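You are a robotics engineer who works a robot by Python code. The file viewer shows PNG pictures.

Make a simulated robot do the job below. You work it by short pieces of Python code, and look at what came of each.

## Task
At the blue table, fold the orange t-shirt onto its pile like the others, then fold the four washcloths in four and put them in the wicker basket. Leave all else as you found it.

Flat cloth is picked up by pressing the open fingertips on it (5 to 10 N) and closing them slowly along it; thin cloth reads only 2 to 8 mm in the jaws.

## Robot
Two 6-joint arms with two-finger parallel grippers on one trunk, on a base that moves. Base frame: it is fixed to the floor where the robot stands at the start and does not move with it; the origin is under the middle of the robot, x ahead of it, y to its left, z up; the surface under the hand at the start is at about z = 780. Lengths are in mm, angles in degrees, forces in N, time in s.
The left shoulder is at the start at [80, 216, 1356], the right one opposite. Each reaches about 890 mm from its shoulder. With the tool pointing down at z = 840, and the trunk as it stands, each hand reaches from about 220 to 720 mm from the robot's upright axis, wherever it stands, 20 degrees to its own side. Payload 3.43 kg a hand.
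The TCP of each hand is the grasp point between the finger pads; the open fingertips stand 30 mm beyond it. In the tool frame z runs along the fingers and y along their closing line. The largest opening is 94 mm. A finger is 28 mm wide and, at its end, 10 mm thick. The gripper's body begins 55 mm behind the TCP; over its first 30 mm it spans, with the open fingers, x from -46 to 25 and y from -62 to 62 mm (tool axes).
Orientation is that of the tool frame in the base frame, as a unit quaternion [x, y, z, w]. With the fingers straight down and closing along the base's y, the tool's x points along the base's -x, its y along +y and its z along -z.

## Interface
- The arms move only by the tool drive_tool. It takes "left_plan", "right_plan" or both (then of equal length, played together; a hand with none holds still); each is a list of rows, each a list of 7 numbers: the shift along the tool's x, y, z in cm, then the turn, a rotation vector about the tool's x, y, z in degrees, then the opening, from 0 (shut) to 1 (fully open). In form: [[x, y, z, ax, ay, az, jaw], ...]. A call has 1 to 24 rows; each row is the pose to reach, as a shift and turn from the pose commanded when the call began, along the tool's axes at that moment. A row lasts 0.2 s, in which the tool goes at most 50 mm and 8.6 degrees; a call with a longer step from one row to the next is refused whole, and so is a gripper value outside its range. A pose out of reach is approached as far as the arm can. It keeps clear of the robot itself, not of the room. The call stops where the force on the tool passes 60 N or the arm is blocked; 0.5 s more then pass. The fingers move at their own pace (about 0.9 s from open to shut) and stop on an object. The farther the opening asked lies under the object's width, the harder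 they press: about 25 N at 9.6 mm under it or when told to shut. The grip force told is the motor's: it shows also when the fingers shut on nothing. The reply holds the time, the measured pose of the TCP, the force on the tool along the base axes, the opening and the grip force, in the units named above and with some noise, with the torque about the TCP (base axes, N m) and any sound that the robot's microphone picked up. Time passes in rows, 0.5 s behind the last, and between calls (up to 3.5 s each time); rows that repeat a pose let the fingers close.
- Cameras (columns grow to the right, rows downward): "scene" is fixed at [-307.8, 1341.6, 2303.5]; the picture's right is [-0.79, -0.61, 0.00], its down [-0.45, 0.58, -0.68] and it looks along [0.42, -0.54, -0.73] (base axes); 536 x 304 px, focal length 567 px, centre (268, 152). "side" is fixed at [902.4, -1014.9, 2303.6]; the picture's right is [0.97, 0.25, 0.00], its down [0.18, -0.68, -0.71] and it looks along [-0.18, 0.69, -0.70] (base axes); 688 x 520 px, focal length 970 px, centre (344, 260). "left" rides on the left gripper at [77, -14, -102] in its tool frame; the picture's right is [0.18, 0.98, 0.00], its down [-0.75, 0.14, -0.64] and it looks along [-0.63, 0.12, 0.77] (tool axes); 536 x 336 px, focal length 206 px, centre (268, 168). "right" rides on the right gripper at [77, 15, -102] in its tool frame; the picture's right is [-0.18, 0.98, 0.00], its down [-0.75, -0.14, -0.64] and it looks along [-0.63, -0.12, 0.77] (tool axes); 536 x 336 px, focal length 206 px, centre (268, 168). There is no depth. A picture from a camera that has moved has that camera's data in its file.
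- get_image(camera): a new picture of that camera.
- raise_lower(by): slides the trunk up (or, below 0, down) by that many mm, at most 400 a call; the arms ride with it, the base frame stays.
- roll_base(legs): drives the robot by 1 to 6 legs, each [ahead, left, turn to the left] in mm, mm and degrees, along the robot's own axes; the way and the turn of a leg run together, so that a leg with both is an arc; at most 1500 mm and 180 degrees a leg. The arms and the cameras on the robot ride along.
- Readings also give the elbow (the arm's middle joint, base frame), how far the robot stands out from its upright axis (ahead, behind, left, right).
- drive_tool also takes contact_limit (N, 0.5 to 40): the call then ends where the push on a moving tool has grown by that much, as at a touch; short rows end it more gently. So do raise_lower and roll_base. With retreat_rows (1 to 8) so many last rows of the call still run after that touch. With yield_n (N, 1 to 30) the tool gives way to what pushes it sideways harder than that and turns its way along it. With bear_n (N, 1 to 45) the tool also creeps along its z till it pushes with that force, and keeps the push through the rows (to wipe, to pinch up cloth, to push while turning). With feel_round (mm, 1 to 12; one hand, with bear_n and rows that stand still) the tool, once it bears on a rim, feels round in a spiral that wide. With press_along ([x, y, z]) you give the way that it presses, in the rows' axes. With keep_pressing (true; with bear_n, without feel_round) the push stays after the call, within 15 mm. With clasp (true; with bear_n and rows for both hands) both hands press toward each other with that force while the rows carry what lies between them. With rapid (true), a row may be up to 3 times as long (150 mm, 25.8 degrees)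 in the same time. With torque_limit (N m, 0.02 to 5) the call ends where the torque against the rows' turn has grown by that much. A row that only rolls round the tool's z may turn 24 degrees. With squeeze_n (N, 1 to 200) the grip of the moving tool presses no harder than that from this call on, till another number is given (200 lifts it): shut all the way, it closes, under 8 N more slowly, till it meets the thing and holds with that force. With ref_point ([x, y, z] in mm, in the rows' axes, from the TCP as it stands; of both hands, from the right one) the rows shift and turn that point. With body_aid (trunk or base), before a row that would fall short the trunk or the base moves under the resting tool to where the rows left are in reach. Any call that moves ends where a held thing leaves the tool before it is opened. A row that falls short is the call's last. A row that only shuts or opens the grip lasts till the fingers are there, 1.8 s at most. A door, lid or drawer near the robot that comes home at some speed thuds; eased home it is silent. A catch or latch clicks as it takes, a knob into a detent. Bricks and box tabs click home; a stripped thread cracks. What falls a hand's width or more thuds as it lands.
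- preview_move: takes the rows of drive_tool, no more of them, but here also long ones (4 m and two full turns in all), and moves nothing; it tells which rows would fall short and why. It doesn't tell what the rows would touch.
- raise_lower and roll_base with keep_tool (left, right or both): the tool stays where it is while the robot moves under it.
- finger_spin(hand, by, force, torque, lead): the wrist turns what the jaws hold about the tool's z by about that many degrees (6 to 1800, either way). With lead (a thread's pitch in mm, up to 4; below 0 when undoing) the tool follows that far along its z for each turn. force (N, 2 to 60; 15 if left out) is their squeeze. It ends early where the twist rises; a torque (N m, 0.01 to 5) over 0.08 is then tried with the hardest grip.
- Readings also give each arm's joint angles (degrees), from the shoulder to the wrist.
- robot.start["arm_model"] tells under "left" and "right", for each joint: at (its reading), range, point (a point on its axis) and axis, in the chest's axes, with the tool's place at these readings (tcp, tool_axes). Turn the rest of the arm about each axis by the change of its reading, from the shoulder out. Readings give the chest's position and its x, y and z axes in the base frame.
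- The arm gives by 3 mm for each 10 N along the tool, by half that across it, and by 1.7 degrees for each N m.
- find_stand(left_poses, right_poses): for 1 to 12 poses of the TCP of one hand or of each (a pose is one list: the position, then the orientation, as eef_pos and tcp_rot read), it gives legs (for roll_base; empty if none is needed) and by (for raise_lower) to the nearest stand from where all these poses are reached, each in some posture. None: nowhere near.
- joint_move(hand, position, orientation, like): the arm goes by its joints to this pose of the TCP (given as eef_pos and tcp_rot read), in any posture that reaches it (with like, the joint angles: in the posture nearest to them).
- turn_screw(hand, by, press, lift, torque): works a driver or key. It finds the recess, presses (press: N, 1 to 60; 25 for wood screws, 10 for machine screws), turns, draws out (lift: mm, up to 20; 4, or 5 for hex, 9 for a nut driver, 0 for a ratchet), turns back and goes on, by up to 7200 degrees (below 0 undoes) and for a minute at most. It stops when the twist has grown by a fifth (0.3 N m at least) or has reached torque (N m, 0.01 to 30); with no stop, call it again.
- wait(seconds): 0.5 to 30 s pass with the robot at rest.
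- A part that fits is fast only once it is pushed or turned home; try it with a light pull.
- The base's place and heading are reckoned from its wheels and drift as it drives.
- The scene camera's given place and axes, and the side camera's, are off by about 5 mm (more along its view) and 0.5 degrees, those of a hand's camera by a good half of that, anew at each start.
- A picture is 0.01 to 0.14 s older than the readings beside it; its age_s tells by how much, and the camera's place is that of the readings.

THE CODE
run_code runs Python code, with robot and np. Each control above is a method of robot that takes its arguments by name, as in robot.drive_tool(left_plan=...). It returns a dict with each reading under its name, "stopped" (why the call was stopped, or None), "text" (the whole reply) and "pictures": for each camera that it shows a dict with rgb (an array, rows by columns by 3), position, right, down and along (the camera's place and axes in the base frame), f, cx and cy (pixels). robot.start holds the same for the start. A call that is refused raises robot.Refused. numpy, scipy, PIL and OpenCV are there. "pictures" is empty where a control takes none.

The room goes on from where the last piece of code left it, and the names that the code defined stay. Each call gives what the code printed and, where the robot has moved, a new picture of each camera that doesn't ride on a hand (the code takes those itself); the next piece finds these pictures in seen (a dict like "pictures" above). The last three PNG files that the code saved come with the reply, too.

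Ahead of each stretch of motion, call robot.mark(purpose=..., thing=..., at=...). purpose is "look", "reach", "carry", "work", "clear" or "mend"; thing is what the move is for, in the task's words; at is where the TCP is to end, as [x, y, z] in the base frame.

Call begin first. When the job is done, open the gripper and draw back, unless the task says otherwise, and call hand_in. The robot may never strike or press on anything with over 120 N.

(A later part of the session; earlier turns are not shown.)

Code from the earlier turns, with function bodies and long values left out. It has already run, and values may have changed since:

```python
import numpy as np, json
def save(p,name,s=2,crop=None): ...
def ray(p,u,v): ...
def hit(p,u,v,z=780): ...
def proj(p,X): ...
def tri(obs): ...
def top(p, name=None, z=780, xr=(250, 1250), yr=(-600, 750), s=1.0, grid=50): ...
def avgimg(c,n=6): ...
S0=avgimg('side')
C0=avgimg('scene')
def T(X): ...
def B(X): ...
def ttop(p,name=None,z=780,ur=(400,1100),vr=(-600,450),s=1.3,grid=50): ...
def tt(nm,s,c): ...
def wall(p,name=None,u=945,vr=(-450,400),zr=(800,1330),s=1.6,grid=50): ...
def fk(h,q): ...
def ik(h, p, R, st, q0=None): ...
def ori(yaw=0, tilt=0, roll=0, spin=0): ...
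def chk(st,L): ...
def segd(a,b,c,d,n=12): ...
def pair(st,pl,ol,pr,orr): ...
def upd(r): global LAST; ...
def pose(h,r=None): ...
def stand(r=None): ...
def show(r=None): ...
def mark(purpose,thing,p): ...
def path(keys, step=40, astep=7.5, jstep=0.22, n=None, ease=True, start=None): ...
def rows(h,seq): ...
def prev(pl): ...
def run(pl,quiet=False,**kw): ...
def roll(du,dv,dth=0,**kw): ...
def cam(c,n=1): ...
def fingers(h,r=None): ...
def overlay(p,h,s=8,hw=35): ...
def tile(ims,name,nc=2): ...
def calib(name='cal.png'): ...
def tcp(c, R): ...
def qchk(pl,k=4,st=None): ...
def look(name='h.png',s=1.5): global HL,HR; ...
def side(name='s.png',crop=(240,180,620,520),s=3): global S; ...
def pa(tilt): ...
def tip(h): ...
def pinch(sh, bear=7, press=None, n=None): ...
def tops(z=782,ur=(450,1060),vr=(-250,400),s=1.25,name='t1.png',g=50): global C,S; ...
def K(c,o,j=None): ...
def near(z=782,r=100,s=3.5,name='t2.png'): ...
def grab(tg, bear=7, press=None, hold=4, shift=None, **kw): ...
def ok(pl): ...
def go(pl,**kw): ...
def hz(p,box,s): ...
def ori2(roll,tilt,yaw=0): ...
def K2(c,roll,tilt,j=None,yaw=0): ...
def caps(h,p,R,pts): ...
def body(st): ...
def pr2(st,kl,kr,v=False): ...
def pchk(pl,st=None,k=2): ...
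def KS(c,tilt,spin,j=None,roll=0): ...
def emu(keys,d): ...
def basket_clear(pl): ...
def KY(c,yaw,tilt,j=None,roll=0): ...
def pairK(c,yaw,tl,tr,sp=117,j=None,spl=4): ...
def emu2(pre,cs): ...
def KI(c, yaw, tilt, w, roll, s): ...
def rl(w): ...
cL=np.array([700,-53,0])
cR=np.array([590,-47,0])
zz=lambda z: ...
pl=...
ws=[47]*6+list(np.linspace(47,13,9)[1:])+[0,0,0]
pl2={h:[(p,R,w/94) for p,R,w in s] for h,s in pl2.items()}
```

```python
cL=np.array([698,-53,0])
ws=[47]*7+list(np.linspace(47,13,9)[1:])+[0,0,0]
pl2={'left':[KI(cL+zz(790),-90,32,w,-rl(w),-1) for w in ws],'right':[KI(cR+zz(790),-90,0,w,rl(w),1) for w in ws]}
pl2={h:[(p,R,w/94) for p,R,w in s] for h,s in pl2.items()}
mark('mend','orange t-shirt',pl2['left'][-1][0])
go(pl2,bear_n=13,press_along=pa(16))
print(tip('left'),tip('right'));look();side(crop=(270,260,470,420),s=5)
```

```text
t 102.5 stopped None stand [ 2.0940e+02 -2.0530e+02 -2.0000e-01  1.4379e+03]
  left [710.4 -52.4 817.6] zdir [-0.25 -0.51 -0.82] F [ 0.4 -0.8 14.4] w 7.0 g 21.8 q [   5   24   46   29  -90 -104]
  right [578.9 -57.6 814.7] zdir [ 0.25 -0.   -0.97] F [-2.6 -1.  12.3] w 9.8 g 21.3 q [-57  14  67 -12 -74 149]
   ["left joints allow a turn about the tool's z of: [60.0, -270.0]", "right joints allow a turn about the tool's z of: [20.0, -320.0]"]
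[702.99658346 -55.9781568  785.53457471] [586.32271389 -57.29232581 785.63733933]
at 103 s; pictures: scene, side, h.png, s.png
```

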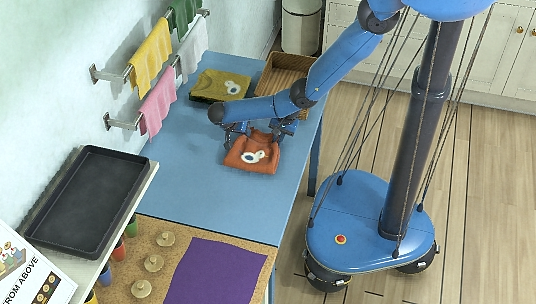

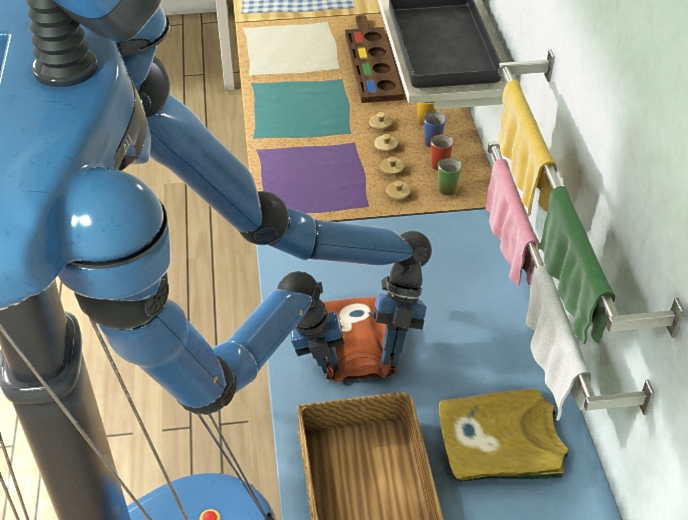

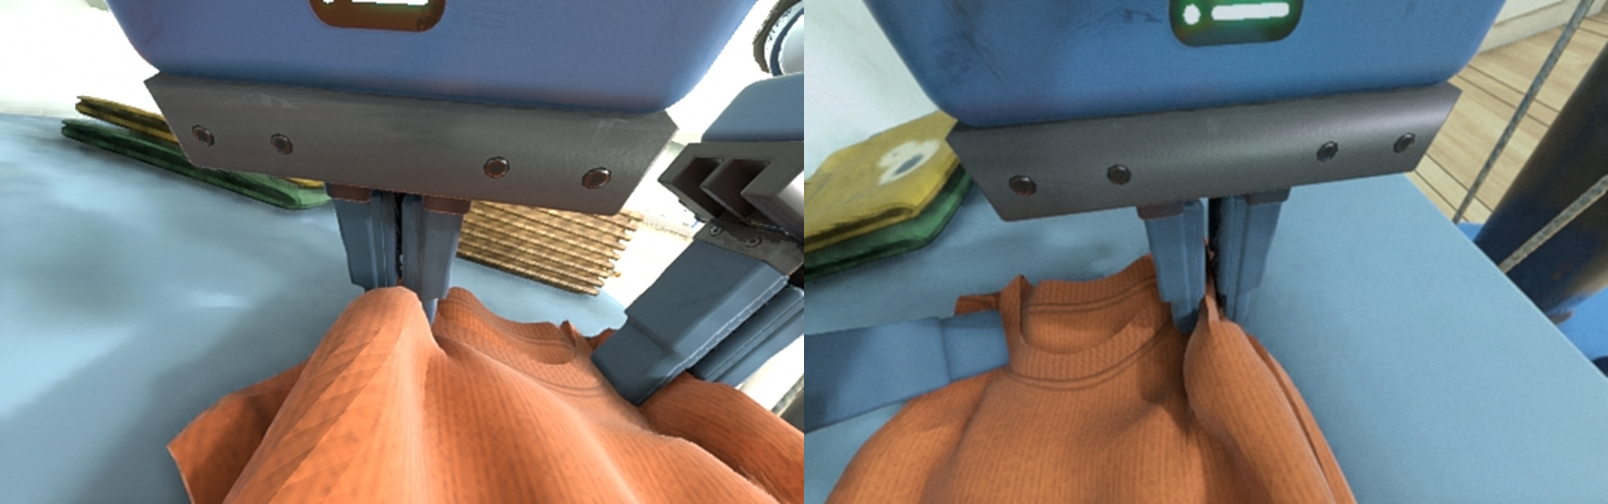

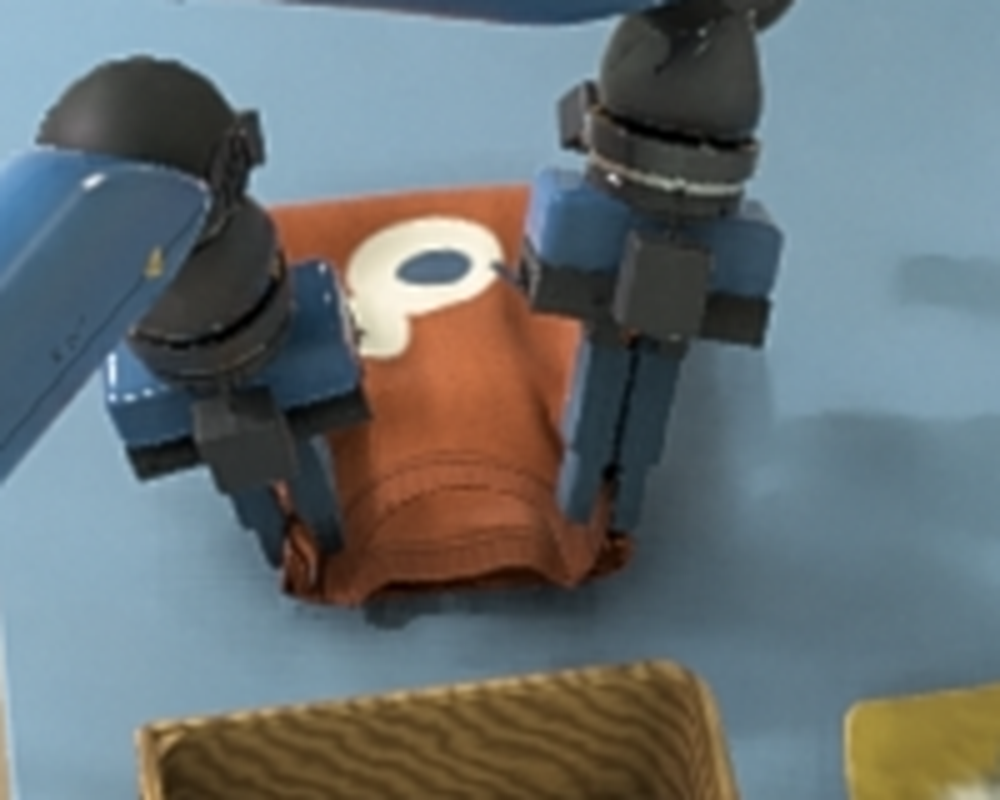

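```python
kl,kr=pairK((646,-47,828),-88,33,2,sp=118,spl=12)
pl=path({'left':[kl],'right':[kr]},step=14)
mark('carry','orange t-shirt',pl['left'][-1][0])
go(pl);look();side(crop=(270,260,470,420),s=5)
```

```text
t 104.0 stopped None stand [ 2.1230e+02 -2.0430e+02 -2.0000e-01  1.4378e+03]
  left [708.9 -40.8 854.3] zdir [-0.19 -0.53 -0.82] F [-1.9 -1.4 -0.5] w 6.7 g 20.6 q [  7  19  63  31 -98 -99]
  right [582.7 -63.7 853.3] zdir [ 0.21 -0.03 -0.98] F [-0.6 -0.3  0.9] w 9.2 g 19.5 q [-56  14  76 -11 -84 144]
   ["left joints allow a turn about the tool's z of: [70.0, -270.0]", "right joints allow a turn about the tool's z of: [20.0, -310.0]"]
at 104 s; pictures: scene, side, h.png, s.png
```

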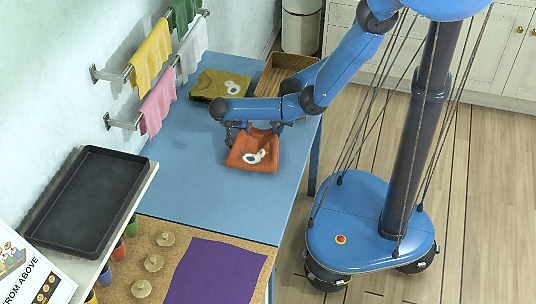

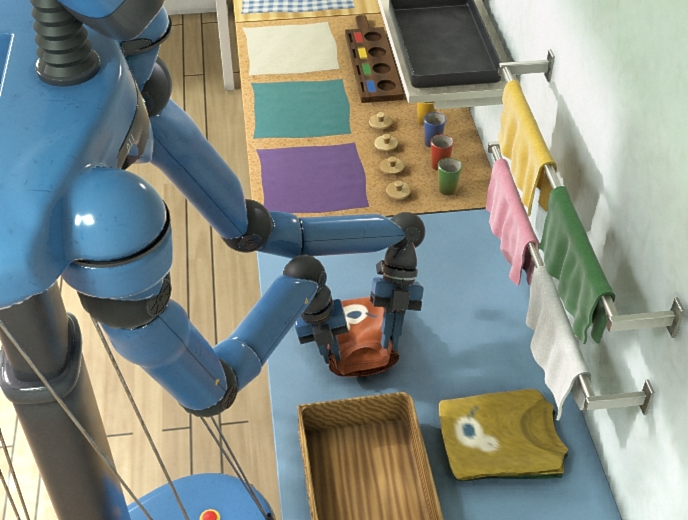

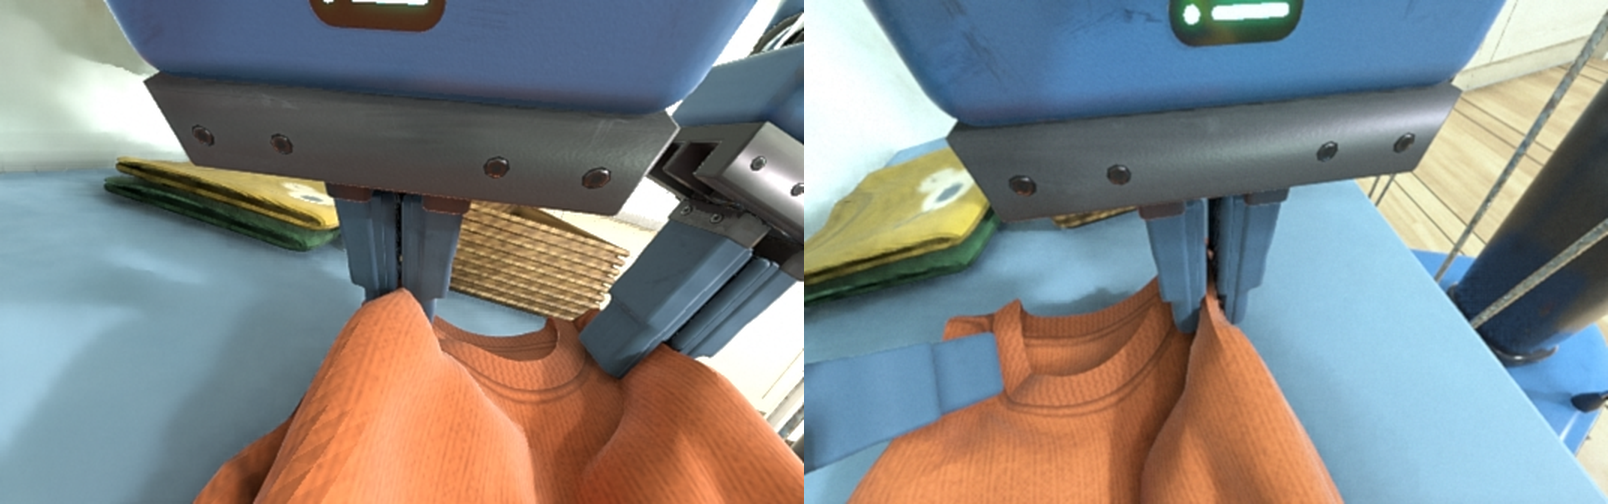

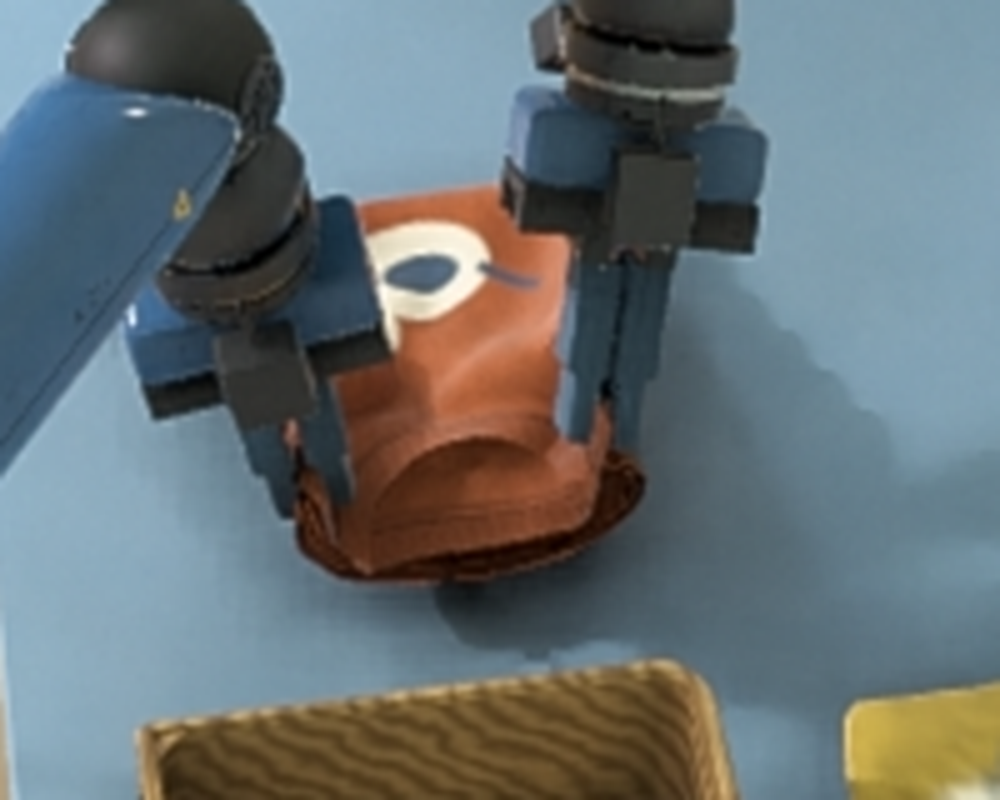

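```python
carry=[((665,-45,880),-76,37,9),((705,-50,950),-56,43,24),((775,-75,1015),-28,50,42),((835,-140,1040),-4,55,55)]
ks=[pairK(*c,sp=120,spl=10) for c in carry]
pl=path({'left':[k[0] for k in ks],'right':[k[1] for k in ks]},step=26,astep=5.5)
pchk(pl,k=3)
mark('carry','orange t-shirt',pl['left'][-1][0])
go(pl);look();side();save(cam('scene',3),'b.png',6,(170,20,330,170))
```

```text
0 [714. -35. 873.] [588. -65. 872.] {'e': (0, 0), 'd': (30, 1, 1), 'body': 24, 'ql': [9, 17, 68, 33, -99, -95], 'qr': [-55, 15, 78, -11, -88, 139]}
3 [730. -20. 922.] [609. -71. 921.] {'e': (0, 0), 'd': (30, 1, 5), 'body': 23, 'ql': [13, 15, 79, 39, -101, -85], 'qr': [-54, 18, 82, -14, -98, 124]}
6 [745.  -8. 963.] [636. -81. 964.] {'e': (0, 0), 'd': (36, 1, 5), 'body': 25, 'ql': [16, 13, 87, 43, -99, -74], 'qr': [-54, 20, 85, -22, -103, 109]}
9 [ 763.   -6. 1000.] [ 670.  -95. 1001.] {'e': (0, 0), 'd': (37, 3, 3), 'body': 29, 'ql': [16, 11, 95, 45, -94, -61], 'qr': [-53, 20, 88, -30, -102, 91]}
12 [ 783.   -8. 1032.] [ 712. -114. 1034.] {'e': (0, 0), 'd': (34, 3, 3), 'body': 35, 'ql': [14, 9, 103, 43, -85, -48], 'qr': [-50, 19, 93, -36, -95, 73]}
15 [ 800.  -16. 1051.] [ 752. -140. 1053.] {'e': (0, 0), 'd': (38, 3, 3), 'body': 48, 'ql': [10, 6, 108, 35, -76, -34], 'qr': [-44, 16, 99, -35, -84, 57]}
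18 [ 815.  -48. 1064.] [ 790. -176. 1064.] {'e': (0, 0), 'd': (36, 3, 3), 'body': 66, 'ql': [1, 5, 111, 22, -66, -17], 'qr': [-36, 12, 103, -28, -71, 41]}
20 [ 823.  -74. 1068.] [ 814. -204. 1068.] {'e': (0, 0), 'd': (35, 3, 3), 'body': 78, 'ql': [-6, 5, 111, 10, -61, -4], 'qr': [-29, 10, 104, -19, -62, 28]}
t 109.3 stopped None stand [ 2.1230e+02 -2.0480e+02 -2.0000e-01  1.4378e+03]
  left [ 821.3  -74.4 1069. ] zdir [ 0.8  -0.23 -0.56] F [-2.  -1.5 -1.2] w 6.4 g 20.0 q [ -6   4 111  10 -60  -4]
  right [ 814.9 -203.6 1068. ] zdir [ 0.81  0.12 -0.57] F [-0.9 -1.5 -0.4] w 8.4 g 17.5 q [-28  10 104 -19 -62  28]
   ["left joints allow a turn about the tool's z of: [160.0, -170.0]", "right joints allow a turn about the tool's z of: [140.0, -200.0]"]
at 110 s; pictures: scene, side, h.png, s.png, b.png
```

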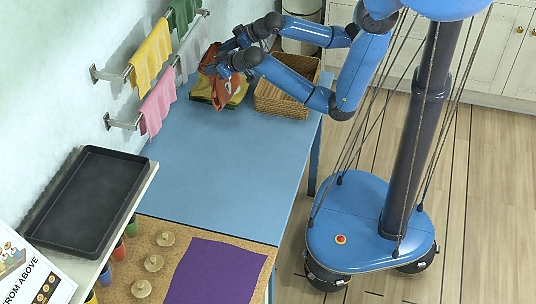

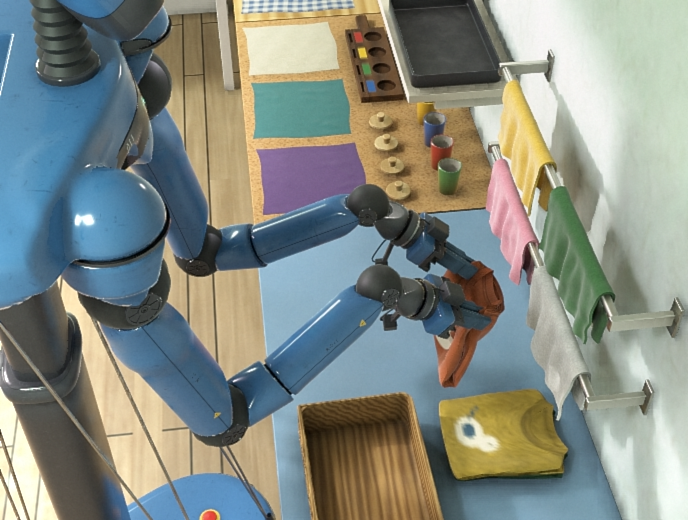

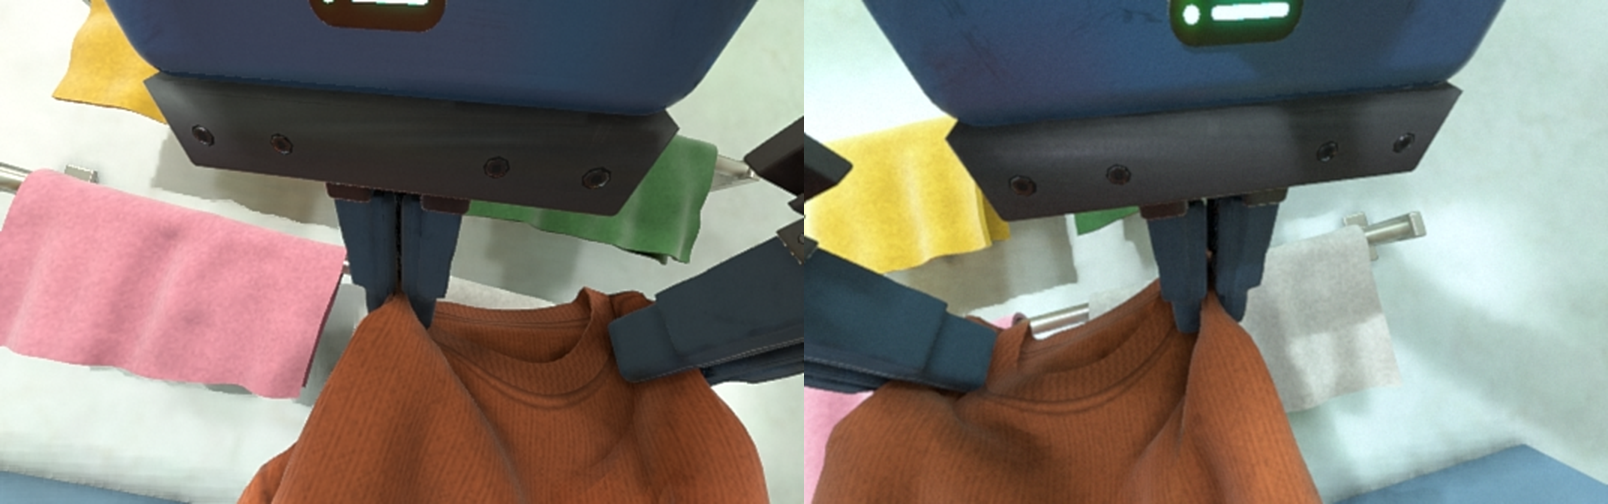

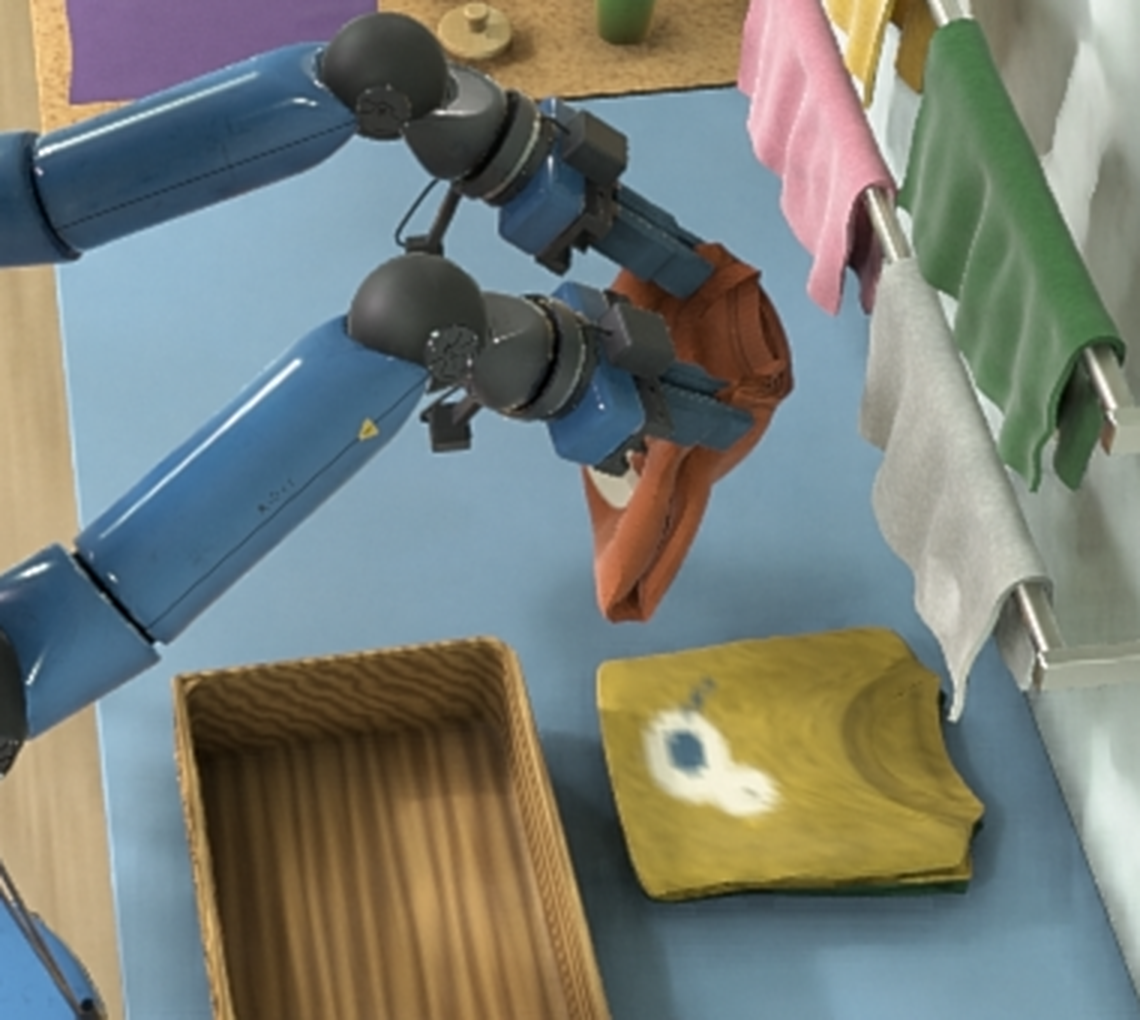

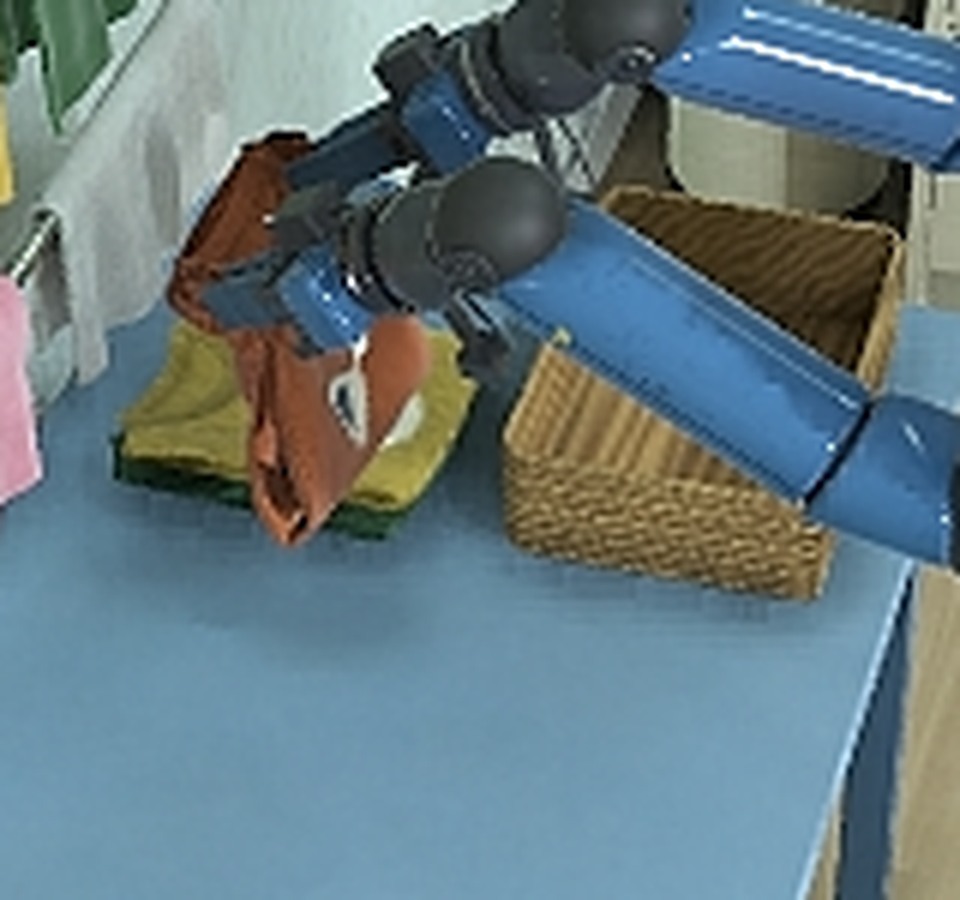

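```python
def hitv(p,u,v,vv):
    d=T(ray(p,u,v));o=T(p['position']);return o+d*(vv-o[1])/d[1]
print('right corner',hitv(S0,449.3,386,-231).round(),hitv(C0,170+425/6,20+350/6,-231).round())
print('left corner',hitv(C0,170+292/6,20+545/6,-46).round())
tile([ttop(S0,None,812,(740,1040),(-420,-130),2.5,20),ttop(C0,None,812,(740,1040),(-420,-130),2.5,20)],'t1.png')
```

```text
right corner [ 783. -231.  918.] [ 780. -231.  911.]
left corner [805. -46. 899.]
at 110 s; pictures: t1.png
```

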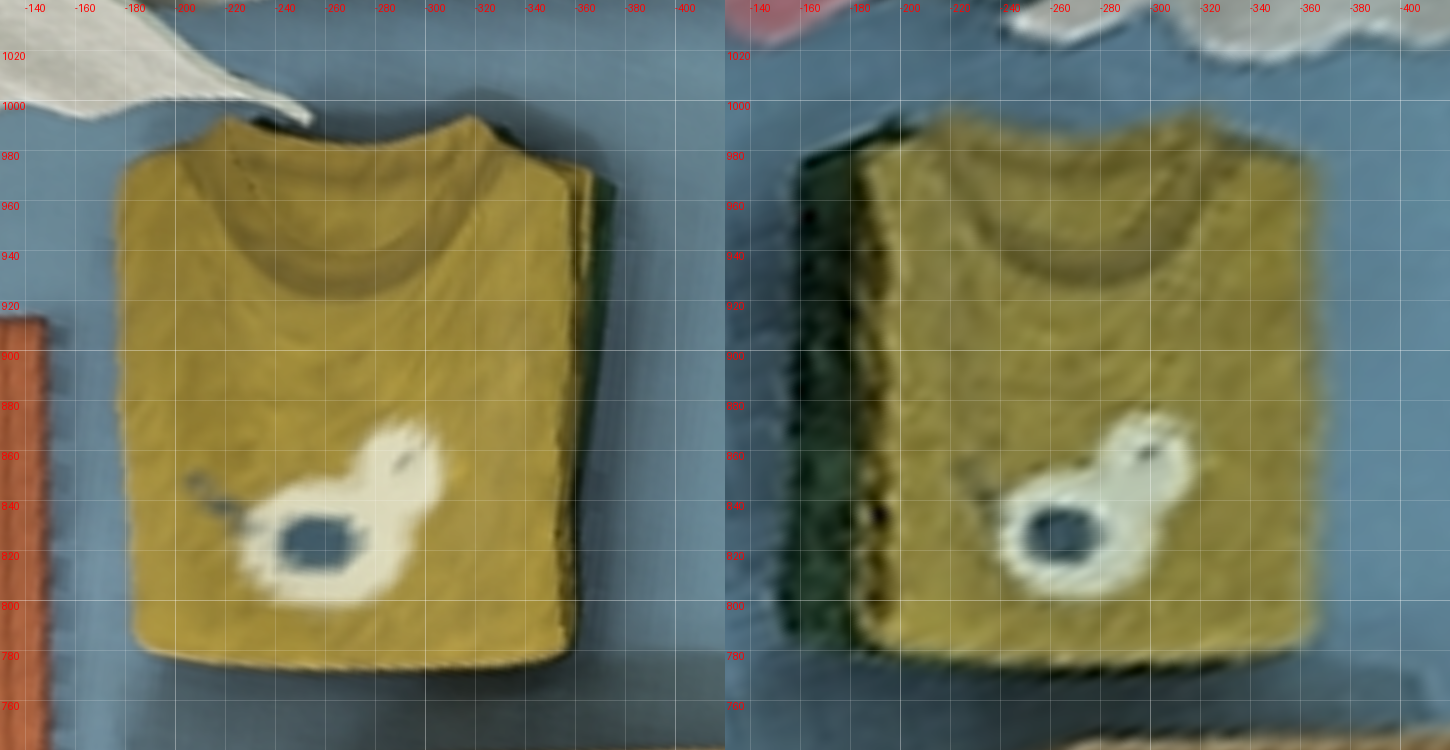

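```python
carry=[((830,-220,1038),-1,55,55),((824,-271,1030),0,54,54)]
ks=[pairK(*c,sp=120,spl=9) for c in carry]
pl=path({'left':[k[0] for k in ks],'right':[k[1] for k in ks]},step=24,astep=5.5)
mark('carry','orange t-shirt',pl['left'][-1][0]-[0,0,70])
go(pl,quiet=True)
upd(robot.raise_lower(by=-70));show();side();save(cam('scene',3),'b.png',6,(170,20,330,170))
```

```text
t 113.3 stopped None stand [ 2.1230e+02 -2.0450e+02 -2.0000e-01  1.3681e+03]
  left [ 808.5 -205.8  989.2] zdir [ 0.8  -0.16 -0.58] F [-2.4 -1.8 -0.3] w 6.4 g 20.2 q [-28   9 105 -15 -61  24]
  right [ 808.9 -335.2  989.2] zdir [ 0.8   0.16 -0.58] F [-1.2 -0.4  2.4] w 8.4 g 18.1 q [ -9   3 112   2 -60   4]
at 113 s; pictures: scene, side, s.png, b.png
```

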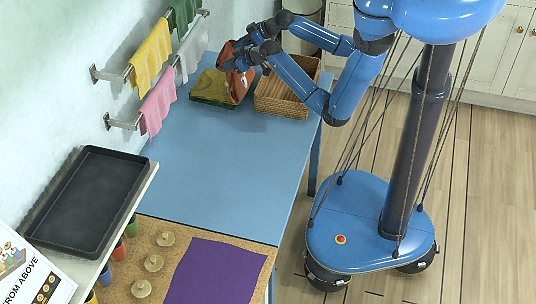

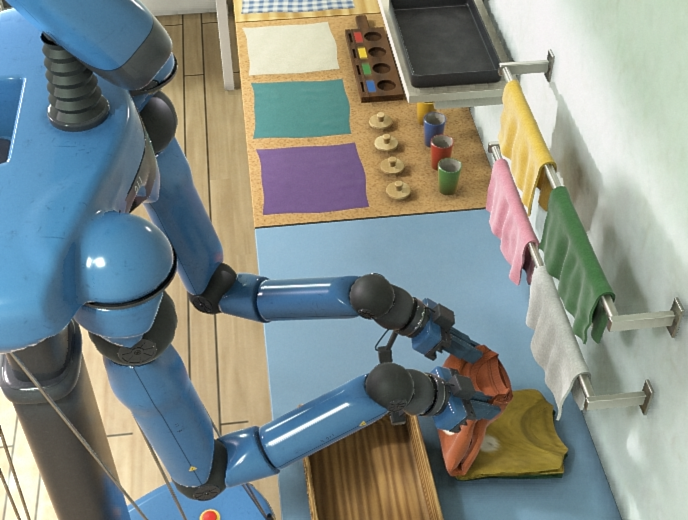

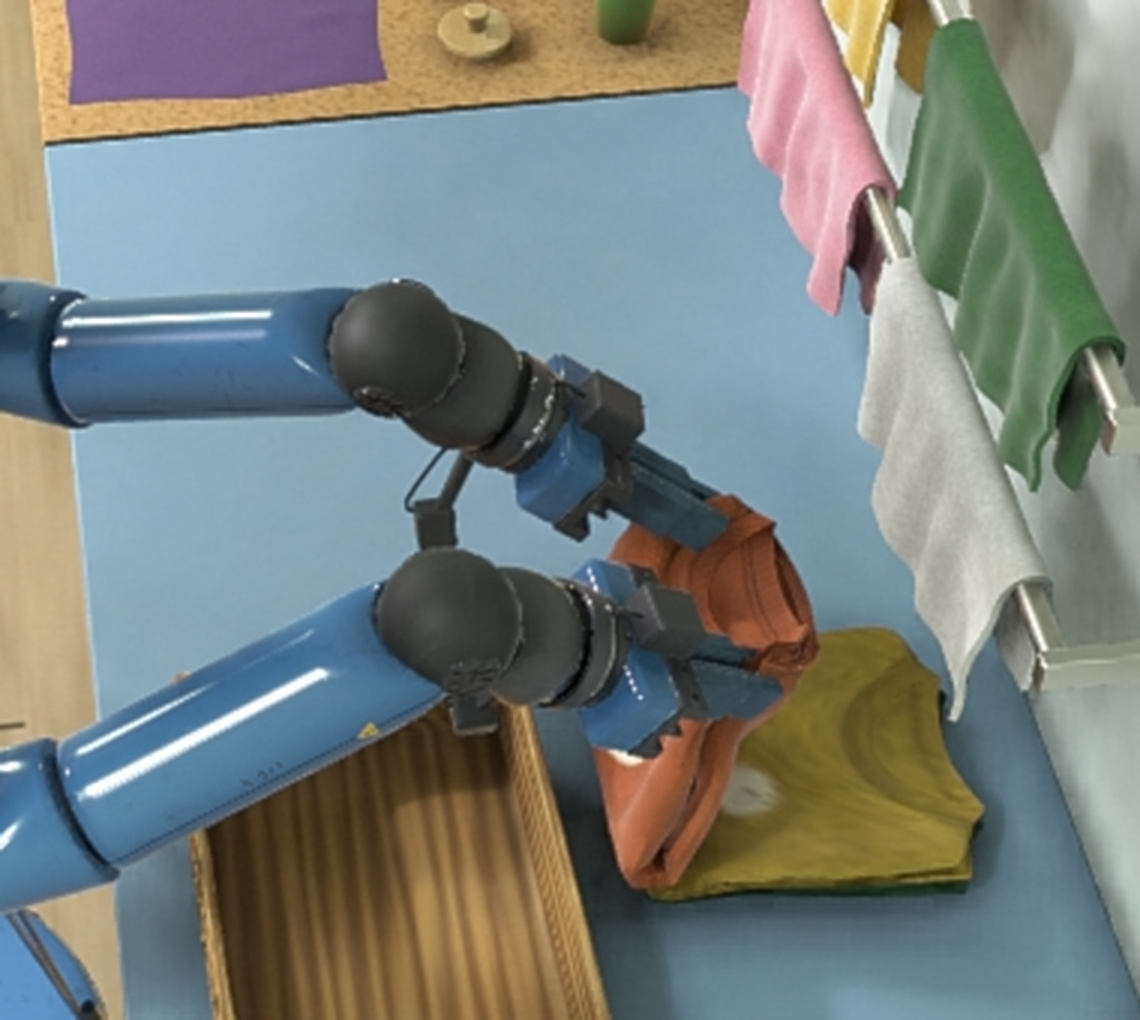

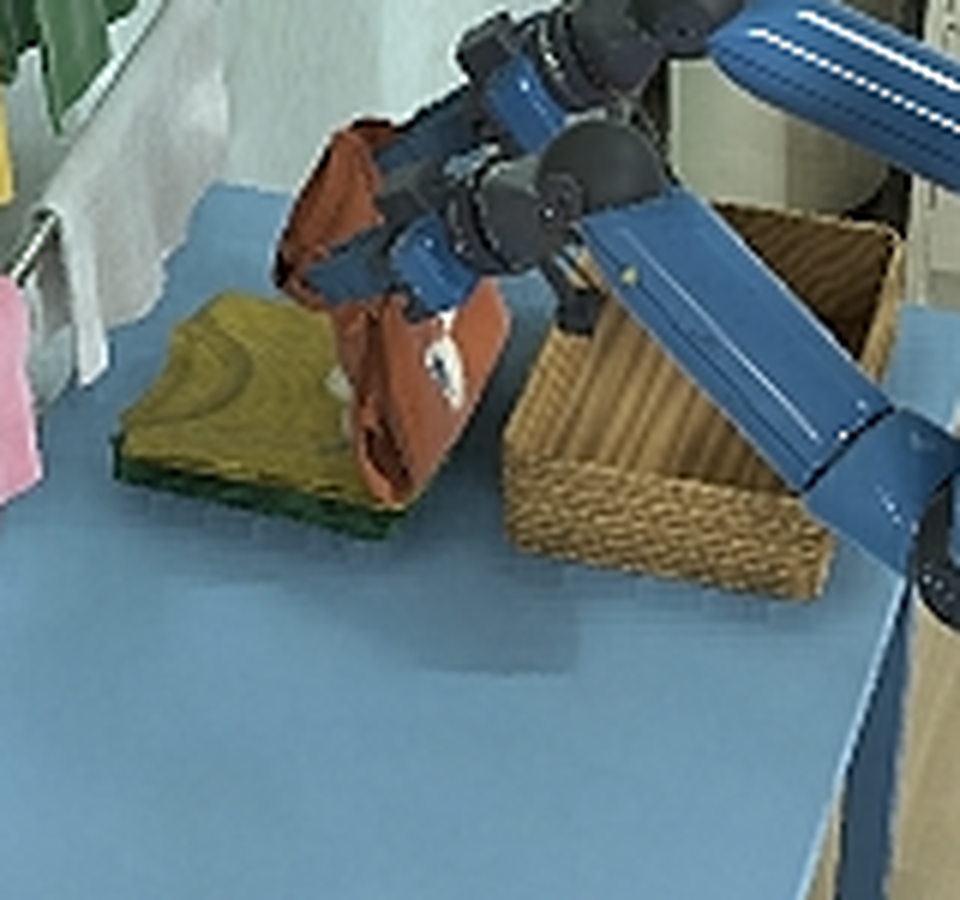

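```python
carry=[((870,-271,938),0,49,47),((917,-271,888),0,41,38),((946,-271,836),0,33,31)]
ks=[pairK(*c,sp=120,spl=6) for c in carry]
pl=path({'left':[k[0] for k in ks],'right':[k[1] for k in ks]},step=20,astep=5.5)
mark('carry','orange t-shirt',pl['left'][-1][0])
go(pl);look();side(crop=(400,330,640,510),s=5);tops(825,ur=(720,1060),vr=(-440,-100),s=2.3,g=20)
```

```text
t 116.1 stopped None stand [ 2.1200e+02 -2.0440e+02 -2.0000e-01  1.3682e+03]
  left [ 940.8 -207.6  869.2] zdir [ 0.54 -0.11 -0.83] F [-2.9 -0.7  1. ] w 6.4 g 20.4 q [-20  40  44  -6 -50  21]
  right [ 941.9 -334.5  869.8] zdir [ 0.52  0.1  -0.85] F [-1.8 -2.1  1.3] w 8.4 g 17.5 q [ -7  34  55   2 -57   5]
   ["left joints allow a turn about the tool's z of: [190.0, -150.0]", "right joints allow a turn about the tool's z of: [160.0, -170.0]"]
at 116 s; pictures: scene, side, h.png, s.png, t1.png
```

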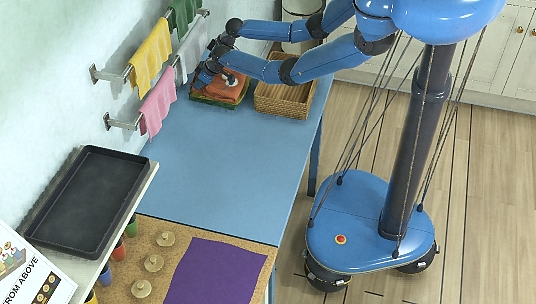

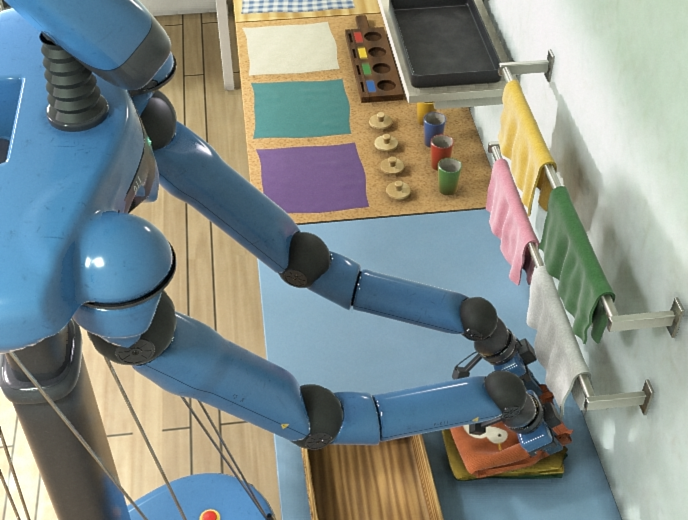

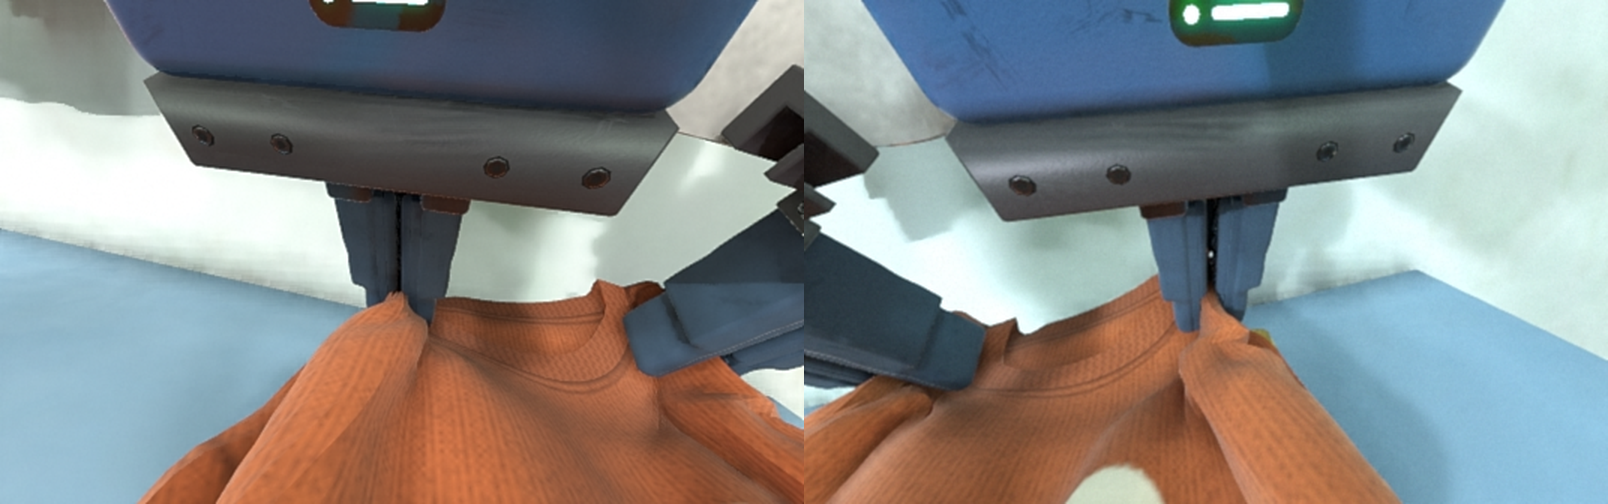

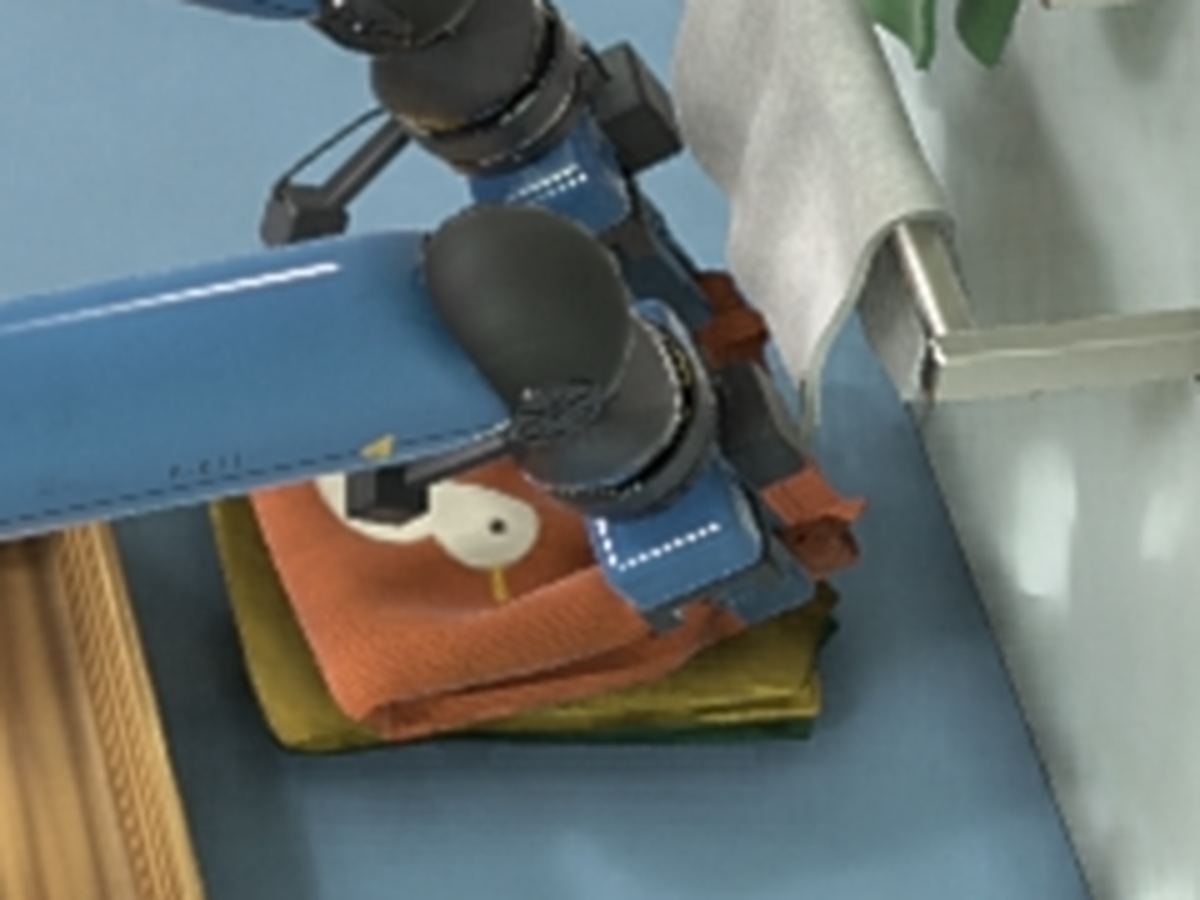

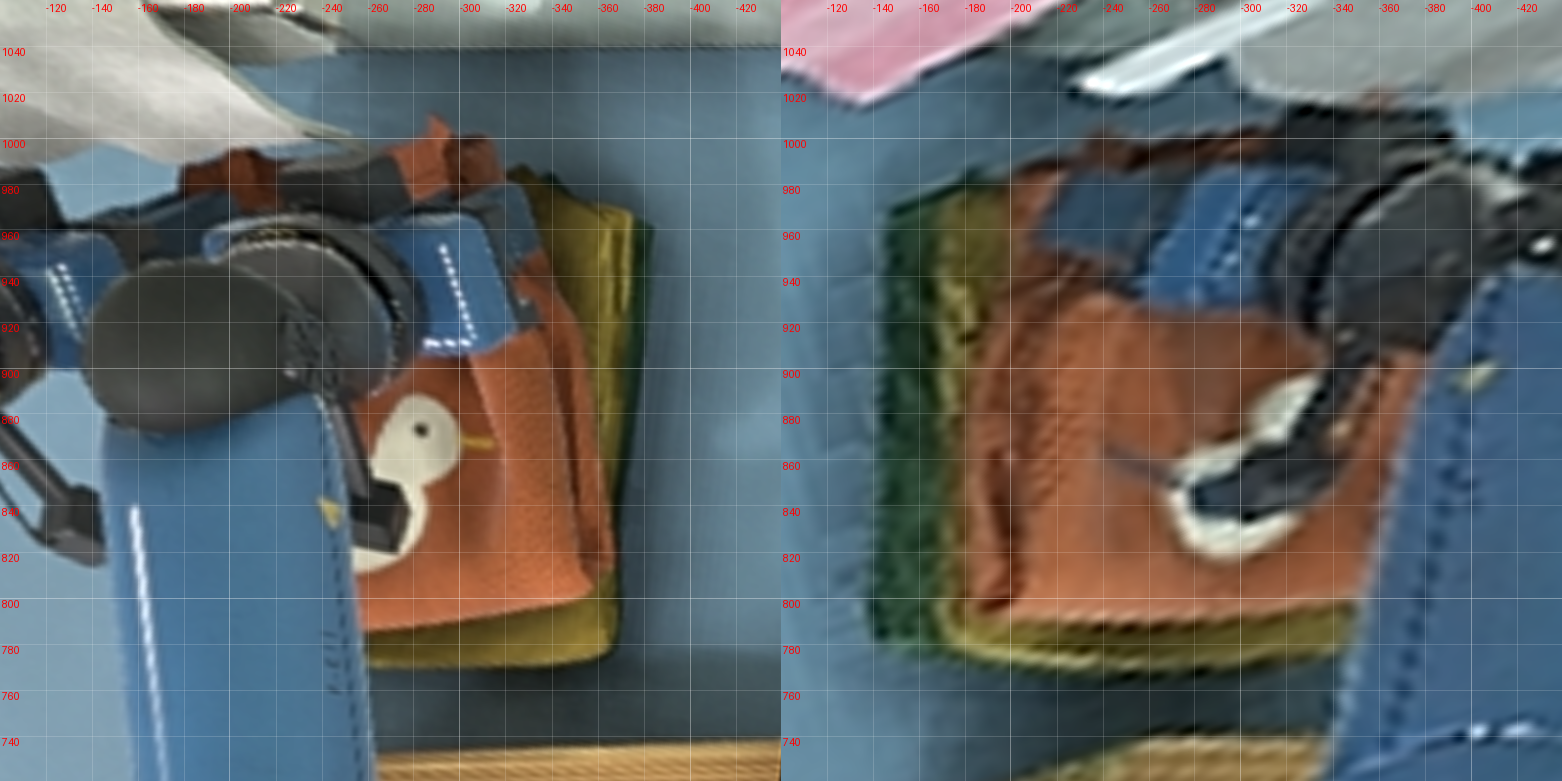

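```python
def KL(c,w,roll,tilt=33): return KI(c,0,tilt,w,roll,-1)
def KR(c,w,roll,tilt=31): return KI(c,0,tilt,w,roll,1)
pl=path({'left':[KL((935,-215,828),0,-3),KL((935,-215,826),44,0)],'right':[KR((929,-327,828),0,3),KR((929,-327,826),44,0)]},step=8,jstep=0.1)
mark('clear','orange t-shirt',pl['left'][-1][0])
go(pl);look();side(crop=(400,330,640,510),s=5);tops(825,ur=(720,1060),vr=(-440,-100),s=2.3,g=20)
```

```text
t 118.4 stopped None stand [ 2.1030e+02 -2.0430e+02 -3.0000e-01  1.3682e+03]
  left [ 931.4 -194.4  862.8] zdir [ 0.55 -0.   -0.83] F [-1.8 -2.9  7.8] w 44.0 g 1.3 q [-21  38  45 -14 -52  27]
  right [ 925.9 -347.9  861.7] zdir [ 0.52  0.01 -0.86] F [0.5 3.9 5.4] w 44.5 g 1.4 q [ -8  31  59  -4 -59   8]
   ["left joints allow a turn about the tool's z of: [200.0, -140.0]", "right joints allow a turn about the tool's z of: [160.0, -180.0]"]
at 119 s; pictures: scene, side, h.png, s.png, t1.png
```

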